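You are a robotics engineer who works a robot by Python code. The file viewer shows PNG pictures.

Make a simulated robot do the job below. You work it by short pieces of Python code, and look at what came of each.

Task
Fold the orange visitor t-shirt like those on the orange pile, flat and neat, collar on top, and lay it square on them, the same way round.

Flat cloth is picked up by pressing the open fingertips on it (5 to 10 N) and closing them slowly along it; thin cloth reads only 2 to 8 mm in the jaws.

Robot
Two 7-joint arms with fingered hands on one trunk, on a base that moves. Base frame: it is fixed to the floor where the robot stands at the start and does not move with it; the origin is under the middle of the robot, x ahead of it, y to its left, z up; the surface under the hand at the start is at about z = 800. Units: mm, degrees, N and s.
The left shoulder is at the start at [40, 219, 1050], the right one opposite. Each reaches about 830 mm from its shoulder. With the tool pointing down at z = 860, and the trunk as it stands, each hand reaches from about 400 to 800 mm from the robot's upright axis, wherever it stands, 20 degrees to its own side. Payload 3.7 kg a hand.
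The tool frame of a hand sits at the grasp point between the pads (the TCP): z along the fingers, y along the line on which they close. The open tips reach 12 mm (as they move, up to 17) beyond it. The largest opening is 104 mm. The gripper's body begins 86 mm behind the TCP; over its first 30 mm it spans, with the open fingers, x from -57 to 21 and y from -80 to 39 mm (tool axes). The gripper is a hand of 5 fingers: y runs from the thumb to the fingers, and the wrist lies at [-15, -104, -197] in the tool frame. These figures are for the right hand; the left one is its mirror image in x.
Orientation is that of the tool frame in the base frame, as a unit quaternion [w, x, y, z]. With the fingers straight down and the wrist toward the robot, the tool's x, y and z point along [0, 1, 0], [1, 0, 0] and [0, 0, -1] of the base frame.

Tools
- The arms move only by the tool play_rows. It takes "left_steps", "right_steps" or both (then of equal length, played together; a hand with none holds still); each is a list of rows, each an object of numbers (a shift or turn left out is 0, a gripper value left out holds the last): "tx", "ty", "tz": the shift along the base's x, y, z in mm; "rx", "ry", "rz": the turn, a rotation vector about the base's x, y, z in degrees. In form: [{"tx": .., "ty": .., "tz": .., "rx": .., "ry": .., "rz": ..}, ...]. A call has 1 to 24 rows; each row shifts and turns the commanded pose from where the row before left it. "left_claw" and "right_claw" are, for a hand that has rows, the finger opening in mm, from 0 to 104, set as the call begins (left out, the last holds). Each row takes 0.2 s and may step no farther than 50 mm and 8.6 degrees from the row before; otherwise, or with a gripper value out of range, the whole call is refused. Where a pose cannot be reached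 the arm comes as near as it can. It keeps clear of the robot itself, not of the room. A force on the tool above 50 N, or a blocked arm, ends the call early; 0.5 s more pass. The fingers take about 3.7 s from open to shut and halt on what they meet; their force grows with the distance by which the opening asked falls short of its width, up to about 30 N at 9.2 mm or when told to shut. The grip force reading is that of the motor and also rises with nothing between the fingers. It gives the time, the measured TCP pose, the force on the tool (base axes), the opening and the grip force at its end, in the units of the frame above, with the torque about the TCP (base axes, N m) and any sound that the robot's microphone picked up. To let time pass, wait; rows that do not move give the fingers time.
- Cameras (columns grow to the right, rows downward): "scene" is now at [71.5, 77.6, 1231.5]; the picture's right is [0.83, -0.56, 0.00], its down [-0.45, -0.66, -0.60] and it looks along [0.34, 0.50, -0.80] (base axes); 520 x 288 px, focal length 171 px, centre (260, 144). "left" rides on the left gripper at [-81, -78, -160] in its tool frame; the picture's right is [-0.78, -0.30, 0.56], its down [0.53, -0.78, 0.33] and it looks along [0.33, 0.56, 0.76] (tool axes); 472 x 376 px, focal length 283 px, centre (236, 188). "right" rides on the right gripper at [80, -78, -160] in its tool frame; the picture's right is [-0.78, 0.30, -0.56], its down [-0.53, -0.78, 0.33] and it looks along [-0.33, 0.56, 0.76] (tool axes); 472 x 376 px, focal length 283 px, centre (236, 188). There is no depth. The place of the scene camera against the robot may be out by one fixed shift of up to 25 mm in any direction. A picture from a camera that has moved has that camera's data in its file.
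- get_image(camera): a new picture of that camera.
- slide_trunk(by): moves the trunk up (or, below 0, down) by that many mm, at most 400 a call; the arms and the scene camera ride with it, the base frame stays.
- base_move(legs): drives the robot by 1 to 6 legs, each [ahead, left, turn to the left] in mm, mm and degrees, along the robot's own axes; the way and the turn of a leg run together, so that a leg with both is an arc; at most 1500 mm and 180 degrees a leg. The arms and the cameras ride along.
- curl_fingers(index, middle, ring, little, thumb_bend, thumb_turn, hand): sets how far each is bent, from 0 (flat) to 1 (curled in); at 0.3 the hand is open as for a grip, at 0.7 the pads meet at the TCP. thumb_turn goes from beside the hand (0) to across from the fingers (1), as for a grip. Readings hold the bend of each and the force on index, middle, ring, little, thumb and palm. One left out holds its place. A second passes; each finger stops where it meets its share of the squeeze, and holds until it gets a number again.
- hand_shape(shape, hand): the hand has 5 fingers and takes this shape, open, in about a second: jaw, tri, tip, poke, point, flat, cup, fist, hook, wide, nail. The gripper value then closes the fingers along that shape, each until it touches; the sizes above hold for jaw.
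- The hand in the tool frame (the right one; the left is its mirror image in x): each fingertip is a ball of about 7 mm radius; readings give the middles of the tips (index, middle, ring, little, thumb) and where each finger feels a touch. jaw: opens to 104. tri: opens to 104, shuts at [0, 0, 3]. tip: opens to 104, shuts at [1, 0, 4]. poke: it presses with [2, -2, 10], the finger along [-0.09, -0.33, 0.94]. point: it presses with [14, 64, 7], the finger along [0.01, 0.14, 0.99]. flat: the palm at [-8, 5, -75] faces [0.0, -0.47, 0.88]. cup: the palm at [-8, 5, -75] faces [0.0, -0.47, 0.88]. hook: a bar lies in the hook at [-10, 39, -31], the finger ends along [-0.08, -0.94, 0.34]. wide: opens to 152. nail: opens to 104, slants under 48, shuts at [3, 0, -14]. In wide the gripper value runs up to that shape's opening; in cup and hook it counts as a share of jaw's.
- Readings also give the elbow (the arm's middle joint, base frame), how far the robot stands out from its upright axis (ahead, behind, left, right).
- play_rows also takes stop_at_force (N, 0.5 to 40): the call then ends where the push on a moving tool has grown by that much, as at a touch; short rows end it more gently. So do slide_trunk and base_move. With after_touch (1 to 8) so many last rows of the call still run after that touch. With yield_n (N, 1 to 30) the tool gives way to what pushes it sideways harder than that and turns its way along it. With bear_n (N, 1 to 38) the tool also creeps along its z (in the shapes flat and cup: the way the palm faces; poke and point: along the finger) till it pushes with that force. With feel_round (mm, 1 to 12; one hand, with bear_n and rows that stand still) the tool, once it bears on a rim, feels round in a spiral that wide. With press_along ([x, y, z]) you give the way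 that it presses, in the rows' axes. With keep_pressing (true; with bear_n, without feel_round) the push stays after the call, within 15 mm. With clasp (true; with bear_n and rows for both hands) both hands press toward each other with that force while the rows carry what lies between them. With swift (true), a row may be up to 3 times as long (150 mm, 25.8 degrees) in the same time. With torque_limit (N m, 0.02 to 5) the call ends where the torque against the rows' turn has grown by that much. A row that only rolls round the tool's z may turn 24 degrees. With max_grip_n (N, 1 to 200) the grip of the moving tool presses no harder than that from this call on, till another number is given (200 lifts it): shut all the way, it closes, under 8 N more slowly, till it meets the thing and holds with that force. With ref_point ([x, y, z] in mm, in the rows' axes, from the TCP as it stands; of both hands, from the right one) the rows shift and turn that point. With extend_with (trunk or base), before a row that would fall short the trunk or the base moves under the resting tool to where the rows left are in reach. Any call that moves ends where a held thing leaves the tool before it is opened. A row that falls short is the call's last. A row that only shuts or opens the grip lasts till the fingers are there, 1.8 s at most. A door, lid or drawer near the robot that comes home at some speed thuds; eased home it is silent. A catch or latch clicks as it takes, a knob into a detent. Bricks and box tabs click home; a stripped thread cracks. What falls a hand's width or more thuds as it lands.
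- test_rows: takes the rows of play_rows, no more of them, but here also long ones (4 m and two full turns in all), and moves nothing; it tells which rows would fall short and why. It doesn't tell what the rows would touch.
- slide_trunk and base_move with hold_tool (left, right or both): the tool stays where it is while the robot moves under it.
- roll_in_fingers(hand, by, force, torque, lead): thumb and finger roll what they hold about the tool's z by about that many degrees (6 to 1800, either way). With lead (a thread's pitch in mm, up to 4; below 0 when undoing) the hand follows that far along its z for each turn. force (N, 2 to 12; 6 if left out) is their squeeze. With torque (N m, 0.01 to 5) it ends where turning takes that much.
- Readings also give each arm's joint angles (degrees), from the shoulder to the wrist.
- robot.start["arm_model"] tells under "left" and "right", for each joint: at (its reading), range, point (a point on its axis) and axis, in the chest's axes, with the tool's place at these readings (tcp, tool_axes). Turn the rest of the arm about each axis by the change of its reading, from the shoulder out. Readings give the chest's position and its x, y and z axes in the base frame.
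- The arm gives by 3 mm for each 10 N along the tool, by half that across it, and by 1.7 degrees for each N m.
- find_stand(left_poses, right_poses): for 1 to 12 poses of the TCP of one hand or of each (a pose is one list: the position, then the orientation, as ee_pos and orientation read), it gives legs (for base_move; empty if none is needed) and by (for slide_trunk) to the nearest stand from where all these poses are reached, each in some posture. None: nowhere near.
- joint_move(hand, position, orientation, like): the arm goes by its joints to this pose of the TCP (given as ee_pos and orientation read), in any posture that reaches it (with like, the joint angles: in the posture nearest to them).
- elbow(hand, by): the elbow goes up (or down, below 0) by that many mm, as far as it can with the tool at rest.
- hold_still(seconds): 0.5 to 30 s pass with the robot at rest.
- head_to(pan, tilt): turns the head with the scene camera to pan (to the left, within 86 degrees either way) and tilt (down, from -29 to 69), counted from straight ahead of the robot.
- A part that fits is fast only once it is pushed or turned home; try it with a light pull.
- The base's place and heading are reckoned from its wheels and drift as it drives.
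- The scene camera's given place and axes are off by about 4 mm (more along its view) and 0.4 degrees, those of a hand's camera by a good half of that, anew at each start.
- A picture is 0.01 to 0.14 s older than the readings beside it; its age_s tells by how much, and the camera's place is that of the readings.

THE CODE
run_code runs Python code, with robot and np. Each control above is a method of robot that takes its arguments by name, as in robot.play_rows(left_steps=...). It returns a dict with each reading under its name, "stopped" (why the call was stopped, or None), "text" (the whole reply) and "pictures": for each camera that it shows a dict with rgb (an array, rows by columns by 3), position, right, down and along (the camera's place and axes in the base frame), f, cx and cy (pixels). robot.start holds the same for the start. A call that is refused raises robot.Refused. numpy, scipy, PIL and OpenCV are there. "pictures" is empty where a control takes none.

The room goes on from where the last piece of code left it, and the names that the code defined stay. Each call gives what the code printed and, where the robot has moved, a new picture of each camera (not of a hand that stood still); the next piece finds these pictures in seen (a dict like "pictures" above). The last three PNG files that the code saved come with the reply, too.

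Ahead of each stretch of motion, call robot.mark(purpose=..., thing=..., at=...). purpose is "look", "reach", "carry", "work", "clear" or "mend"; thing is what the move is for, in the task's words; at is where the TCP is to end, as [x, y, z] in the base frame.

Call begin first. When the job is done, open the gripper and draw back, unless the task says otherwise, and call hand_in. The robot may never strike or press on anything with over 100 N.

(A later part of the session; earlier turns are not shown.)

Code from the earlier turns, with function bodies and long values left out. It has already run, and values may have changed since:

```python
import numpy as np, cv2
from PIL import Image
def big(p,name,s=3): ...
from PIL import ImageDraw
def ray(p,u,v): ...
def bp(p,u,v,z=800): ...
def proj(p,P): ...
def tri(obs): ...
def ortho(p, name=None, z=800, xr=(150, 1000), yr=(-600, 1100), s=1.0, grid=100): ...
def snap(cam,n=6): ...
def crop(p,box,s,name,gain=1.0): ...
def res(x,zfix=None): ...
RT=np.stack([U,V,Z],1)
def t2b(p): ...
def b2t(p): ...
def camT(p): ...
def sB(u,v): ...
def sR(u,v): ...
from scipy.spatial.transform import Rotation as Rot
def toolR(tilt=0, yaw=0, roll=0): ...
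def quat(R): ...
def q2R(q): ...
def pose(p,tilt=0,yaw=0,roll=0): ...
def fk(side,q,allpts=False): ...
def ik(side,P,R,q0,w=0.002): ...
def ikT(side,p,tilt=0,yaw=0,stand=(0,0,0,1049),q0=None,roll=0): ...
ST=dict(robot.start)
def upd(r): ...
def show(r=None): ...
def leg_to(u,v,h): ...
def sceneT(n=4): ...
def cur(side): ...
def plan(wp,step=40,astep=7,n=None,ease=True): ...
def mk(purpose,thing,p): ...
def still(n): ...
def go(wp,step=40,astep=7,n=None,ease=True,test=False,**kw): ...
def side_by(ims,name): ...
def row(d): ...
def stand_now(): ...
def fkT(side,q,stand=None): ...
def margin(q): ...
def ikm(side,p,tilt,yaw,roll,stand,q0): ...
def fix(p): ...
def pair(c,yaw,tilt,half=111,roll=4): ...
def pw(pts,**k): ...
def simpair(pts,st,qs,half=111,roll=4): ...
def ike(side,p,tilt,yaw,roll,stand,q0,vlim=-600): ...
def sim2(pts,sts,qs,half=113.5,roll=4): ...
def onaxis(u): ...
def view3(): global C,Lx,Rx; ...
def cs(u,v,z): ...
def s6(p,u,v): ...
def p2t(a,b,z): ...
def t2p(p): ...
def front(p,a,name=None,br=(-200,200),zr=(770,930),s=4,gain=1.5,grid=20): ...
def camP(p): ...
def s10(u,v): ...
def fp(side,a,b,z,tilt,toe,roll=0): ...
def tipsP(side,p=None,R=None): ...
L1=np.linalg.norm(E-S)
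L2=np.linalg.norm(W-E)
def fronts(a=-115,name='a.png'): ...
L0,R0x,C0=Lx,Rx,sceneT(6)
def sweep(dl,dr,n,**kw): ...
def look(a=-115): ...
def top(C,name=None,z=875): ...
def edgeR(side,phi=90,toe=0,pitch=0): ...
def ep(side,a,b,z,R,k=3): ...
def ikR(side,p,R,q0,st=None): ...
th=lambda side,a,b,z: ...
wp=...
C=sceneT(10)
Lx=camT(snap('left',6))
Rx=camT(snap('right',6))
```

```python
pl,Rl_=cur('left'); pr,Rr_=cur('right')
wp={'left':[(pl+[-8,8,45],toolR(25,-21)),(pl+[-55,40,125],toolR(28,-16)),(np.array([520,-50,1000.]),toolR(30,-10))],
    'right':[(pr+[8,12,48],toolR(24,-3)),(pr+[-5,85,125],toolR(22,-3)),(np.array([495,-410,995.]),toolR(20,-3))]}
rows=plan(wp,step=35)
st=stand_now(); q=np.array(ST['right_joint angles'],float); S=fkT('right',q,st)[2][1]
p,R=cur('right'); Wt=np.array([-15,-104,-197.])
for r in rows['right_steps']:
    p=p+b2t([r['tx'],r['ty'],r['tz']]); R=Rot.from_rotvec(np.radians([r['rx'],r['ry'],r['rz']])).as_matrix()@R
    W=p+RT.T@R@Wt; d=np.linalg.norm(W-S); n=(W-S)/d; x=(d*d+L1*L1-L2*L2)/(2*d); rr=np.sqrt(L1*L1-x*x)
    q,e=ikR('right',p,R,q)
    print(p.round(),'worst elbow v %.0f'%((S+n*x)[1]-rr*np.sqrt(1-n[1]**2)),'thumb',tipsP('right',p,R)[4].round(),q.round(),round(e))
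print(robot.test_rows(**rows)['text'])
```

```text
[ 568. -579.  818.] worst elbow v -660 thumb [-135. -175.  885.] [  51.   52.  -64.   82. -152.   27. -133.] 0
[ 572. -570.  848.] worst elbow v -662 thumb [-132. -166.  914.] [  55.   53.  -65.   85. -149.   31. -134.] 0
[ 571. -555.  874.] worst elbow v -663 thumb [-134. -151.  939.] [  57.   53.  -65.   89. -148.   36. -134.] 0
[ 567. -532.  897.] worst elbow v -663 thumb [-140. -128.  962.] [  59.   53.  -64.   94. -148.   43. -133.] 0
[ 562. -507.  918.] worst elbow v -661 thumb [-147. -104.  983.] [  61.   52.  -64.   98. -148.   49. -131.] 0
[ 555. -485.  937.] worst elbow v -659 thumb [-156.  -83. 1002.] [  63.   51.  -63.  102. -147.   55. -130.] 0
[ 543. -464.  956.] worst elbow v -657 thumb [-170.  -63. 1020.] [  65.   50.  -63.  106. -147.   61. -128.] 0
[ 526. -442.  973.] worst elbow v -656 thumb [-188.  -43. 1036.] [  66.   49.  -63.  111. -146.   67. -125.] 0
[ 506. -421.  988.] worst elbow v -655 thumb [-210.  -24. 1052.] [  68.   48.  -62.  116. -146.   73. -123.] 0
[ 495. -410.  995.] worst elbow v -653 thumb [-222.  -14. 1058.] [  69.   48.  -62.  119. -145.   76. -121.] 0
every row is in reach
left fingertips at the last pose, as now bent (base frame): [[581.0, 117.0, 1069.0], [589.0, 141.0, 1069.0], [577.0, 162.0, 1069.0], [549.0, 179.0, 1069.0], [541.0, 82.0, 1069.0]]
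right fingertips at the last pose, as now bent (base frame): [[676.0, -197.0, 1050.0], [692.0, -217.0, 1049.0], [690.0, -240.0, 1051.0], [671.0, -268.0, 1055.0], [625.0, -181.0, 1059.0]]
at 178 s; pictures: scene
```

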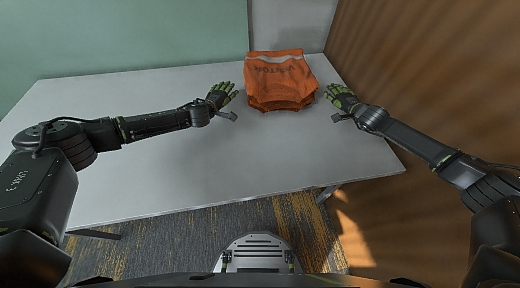

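```python
wp={'left':[(pl+[-8,8,45],toolR(25,-21)),(pl+[-55,45,125],toolR(28,-16)),(np.array([500,-10,1000.]),toolR(30,-8))],
    'right':[(pr+[24,12,48],toolR(24,-3)),(np.array([590,-485,940.]),toolR(22,-3)),(np.array([500,-330,1010.]),toolR(18,0))]}
rows=plan(wp,step=35); p,R=cur('right'); worst=0
for r in rows['right_steps']:
    p=p+b2t([r['tx'],r['ty'],r['tz']]); R=Rot.from_rotvec(np.radians([r['rx'],r['ry'],r['rz']])).as_matrix()@R
    W=p+RT.T@R@Wt; d=np.linalg.norm(W-S); n=(W-S)/d; x=(d*d+L1*L1-L2*L2)/(2*d); rr=np.sqrt(L1*L1-x*x)
    v=(S+n*x)[1]-rr*np.sqrt(1-n[1]**2); worst=min(worst,v); print(round(v),end=' ')
t=robot.test_rows(**rows)['text'].split('\n')[0]; print(t)
if worst>-657 and t.startswith('every row is in reach'):
    mk('clear','orange visitor t-shirt',wp['right'][-1][0])
    go(wp,step=35)
    for s in ('left','right'): r=robot.hand_shape(shape='jaw',hand=s); upd(r)
    show(r); view3()
```

```text
-657 -654 -655 -653 -649 -642 -636 -632 -627 -621 -614 -608 every row is in reach
stopped: None | t 181.7
left T [500.5 -10.5 999.6] z [ 0.49 -0.07 -0.87] y [ 0.86 -0.12  0.5 ] F [-0.1  0.3  0.1] w 0.0 gf 0.1 ff [0.0, 0.0, 0.1, 0.1, 0.0, 0.0] q [ 88.  70. -92. 138.  21. -71.  84.] elb [ 236.  314. 1130.]
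right T [ 500.  -330.3 1011. ] z [ 0.31 -0.   -0.95] y [0.95 0.   0.31] F [0.4 0.4 0.4] w 0.0 gf 0.2 ff [0.0, 0.0, 0.0, 0.1, 0.0, 0.0] q [  78.   37.  -70.  116. -143.   82. -116.] elb [ 212. -599. 1088.]
base [ -17.1 -156. ] -9.8 chest z 1134.7 out [640.0, 360.0, 570.0, 460.0]
stopped: None | t 183.6
left T [500.6 -10.3 999.5] z [ 0.49 -0.07 -0.87] y [ 0.86 -0.12  0.5 ] F [-0.1  0.1  0.4] w 102.0 gf 0.1 ff [0.1, 0.0, 0.0, 0.0, 0.0, 0.0] q [ 88.  70. -92. 138.  21. -71.  84.] elb [ 236.  314. 1130.]
right T [ 500.  -330.2 1010.8] z [ 0.31 -0.   -0.95] y [0.95 0.   0.31] F [0.3 0.4 0.5] w 97.4 gf 0.0 ff [0.0, 0.0, 0.0, 0.0, 0.0, 0.0] q [  78.   37.  -70.  116. -143.   82. -116.] elb [ 212. -599. 1088.]
base [ -17.1 -156. ] -9.8 chest z 1134.7 out [610.0, 360.0, 570.0, 460.0]
at 184 s; pictures: scene, right, left, a.png, b.png
```

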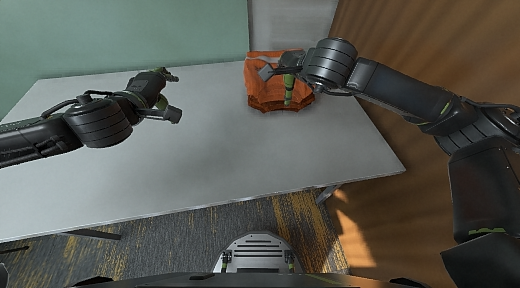

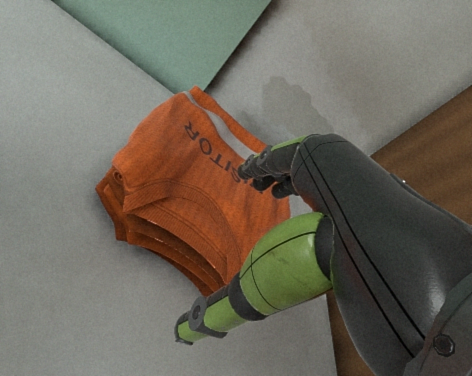

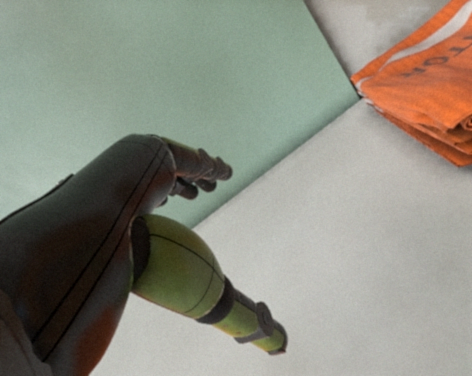

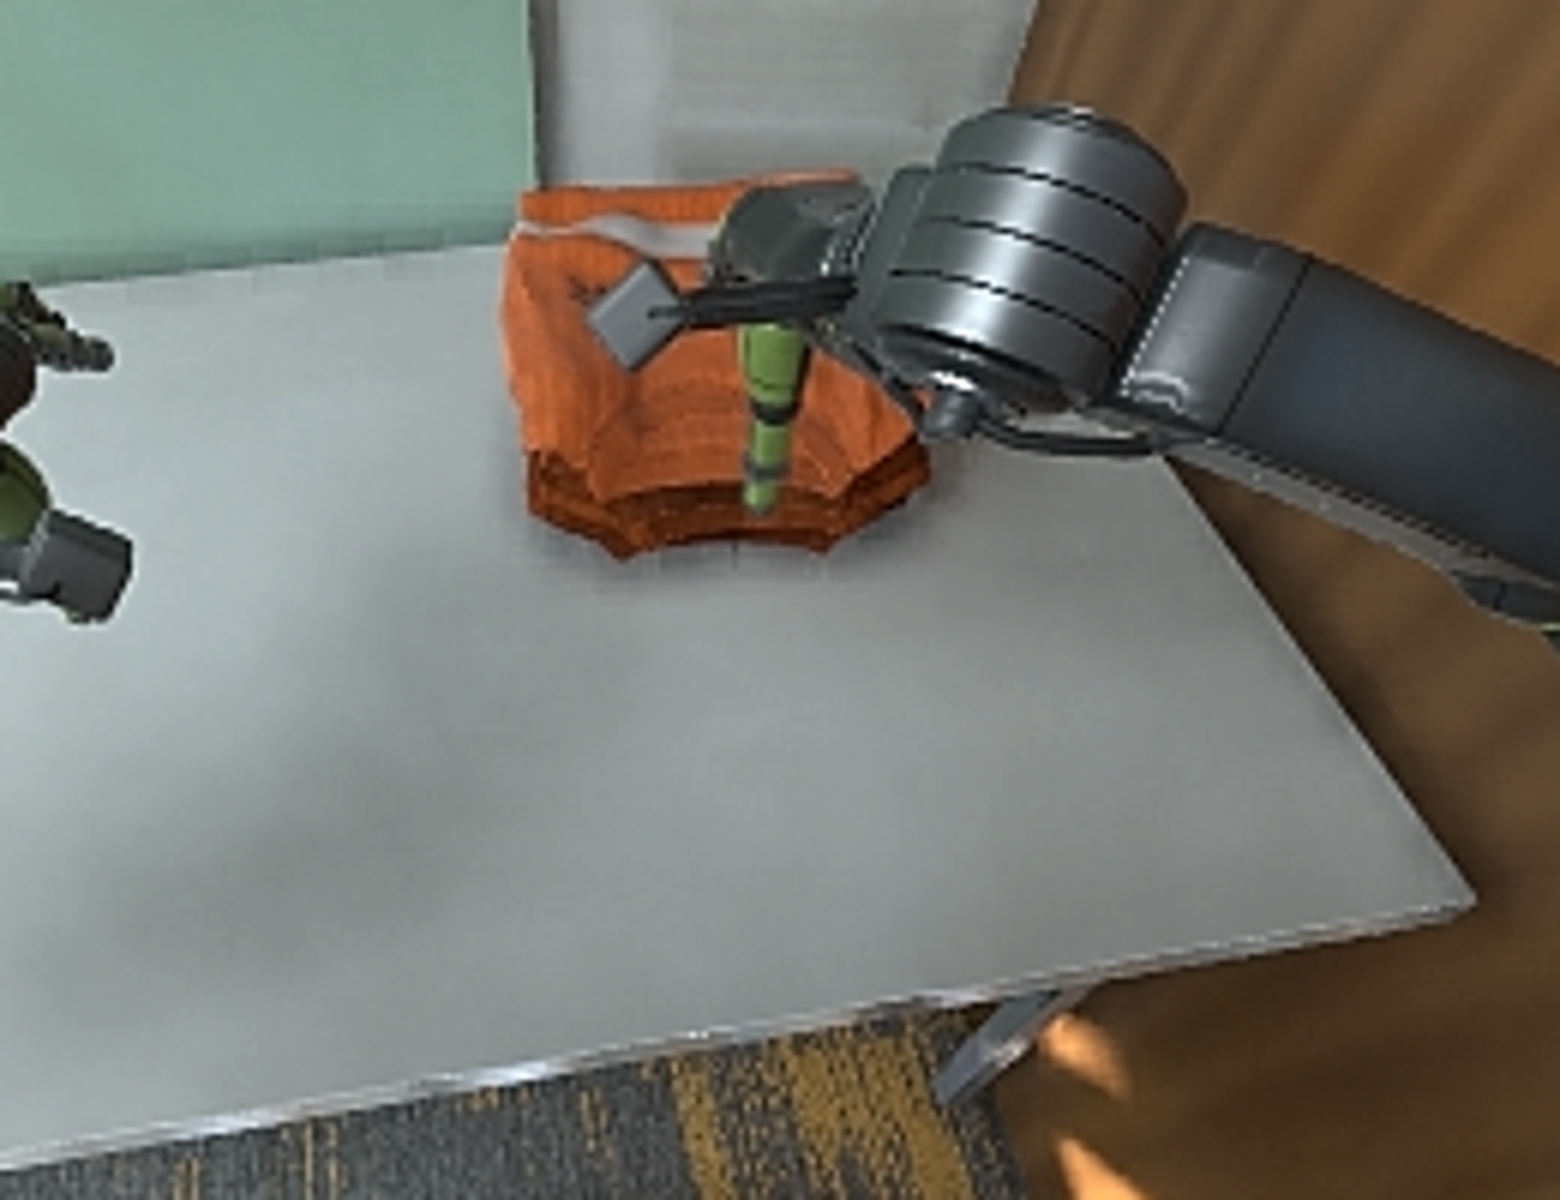

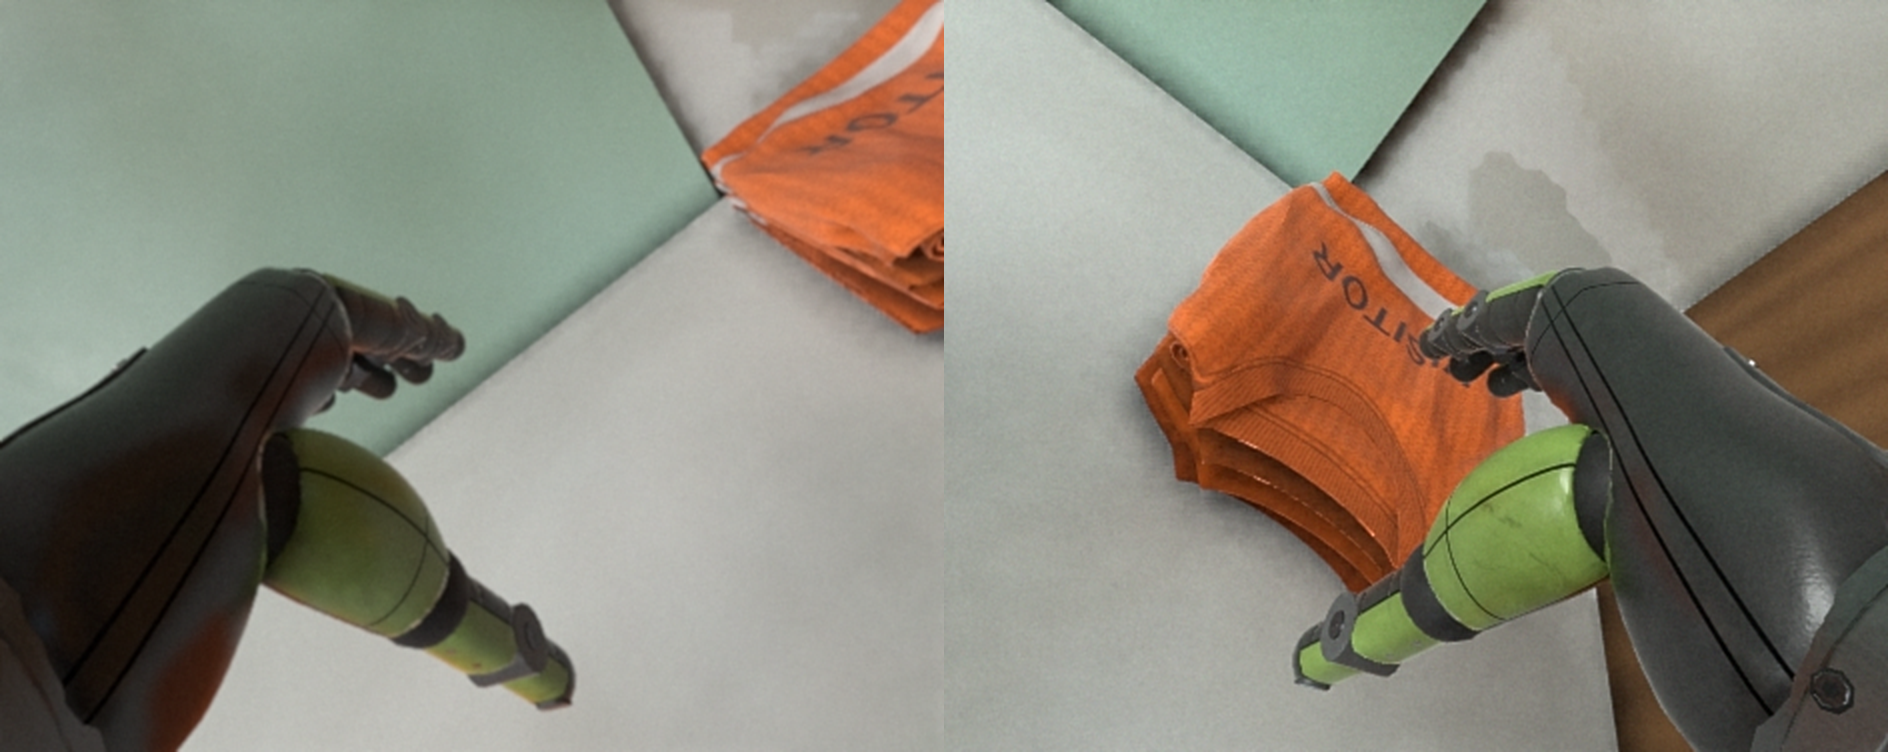

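```python
Rx=camT(snap('right',8)); C=sceneT(8)
side_by([top(C0,z=810),top(C,z=810)],'a.png')
I=ortho(camP(Rx),None,z=872,xr=(-240,230),yr=(-210,210),s=2,grid=50)
d=ImageDraw.Draw(I); f=lambda a,b:((210-b)*2,(230-a)*2)
d.line([f(181,137),f(181,-137),f(-181,-137),f(-181,137),f(181,137)],fill=(255,255,255),width=1); I.save('b.png')
```

```text
at 184 s; pictures: a.png, b.png
```

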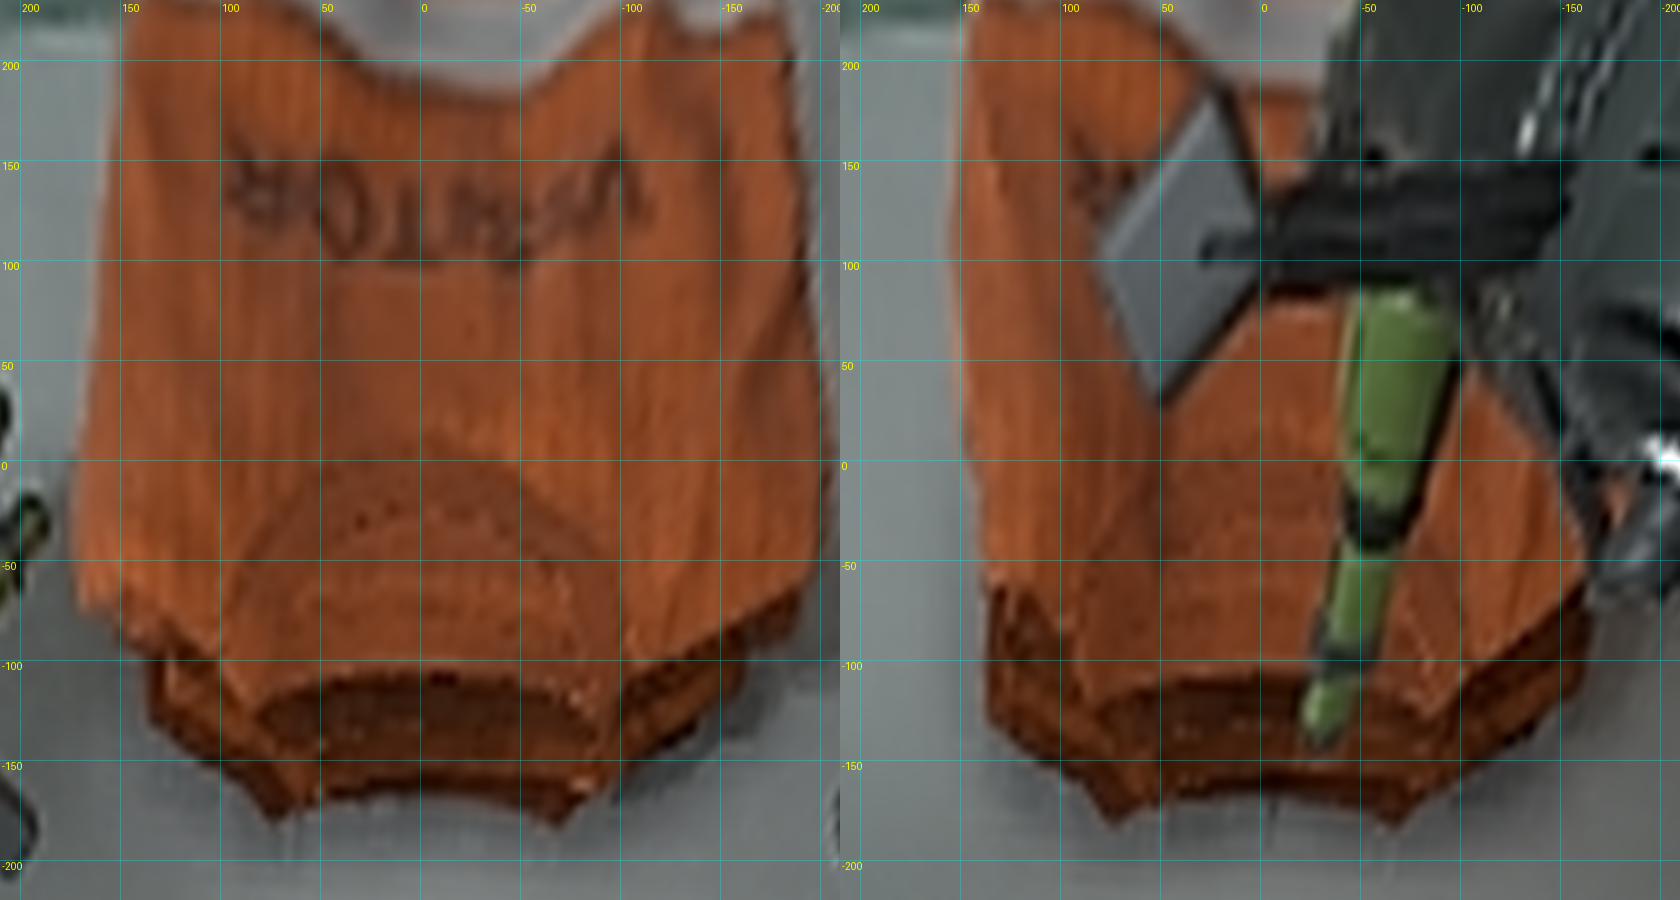

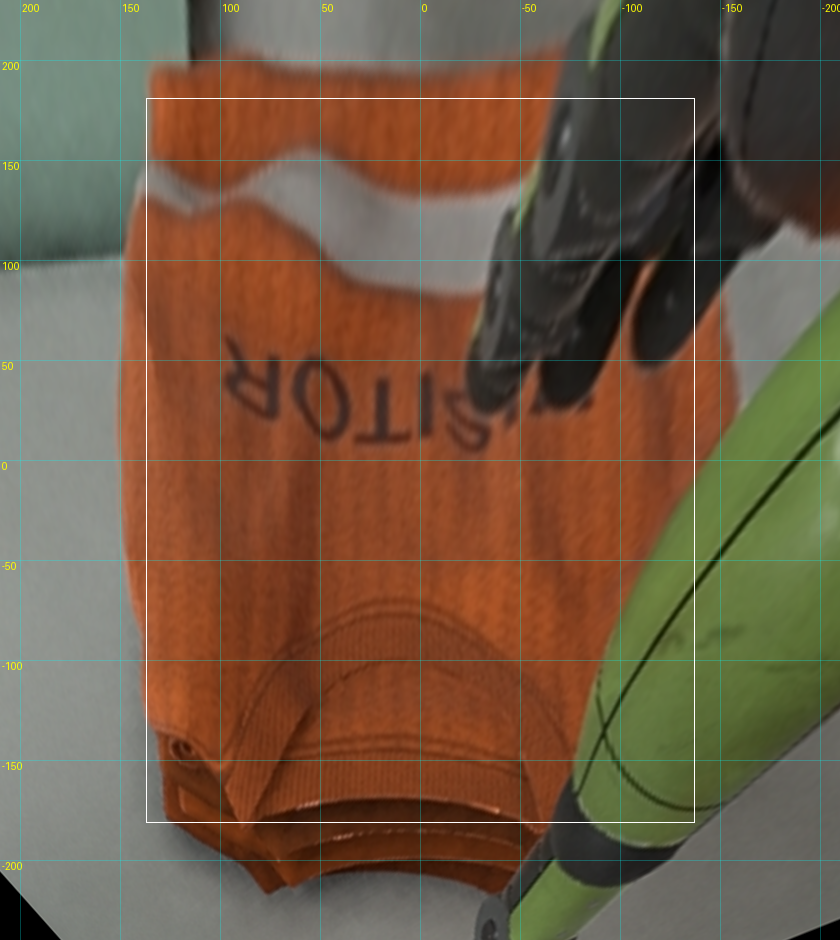

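Request:
hand_in()

```text
Handed in.
```

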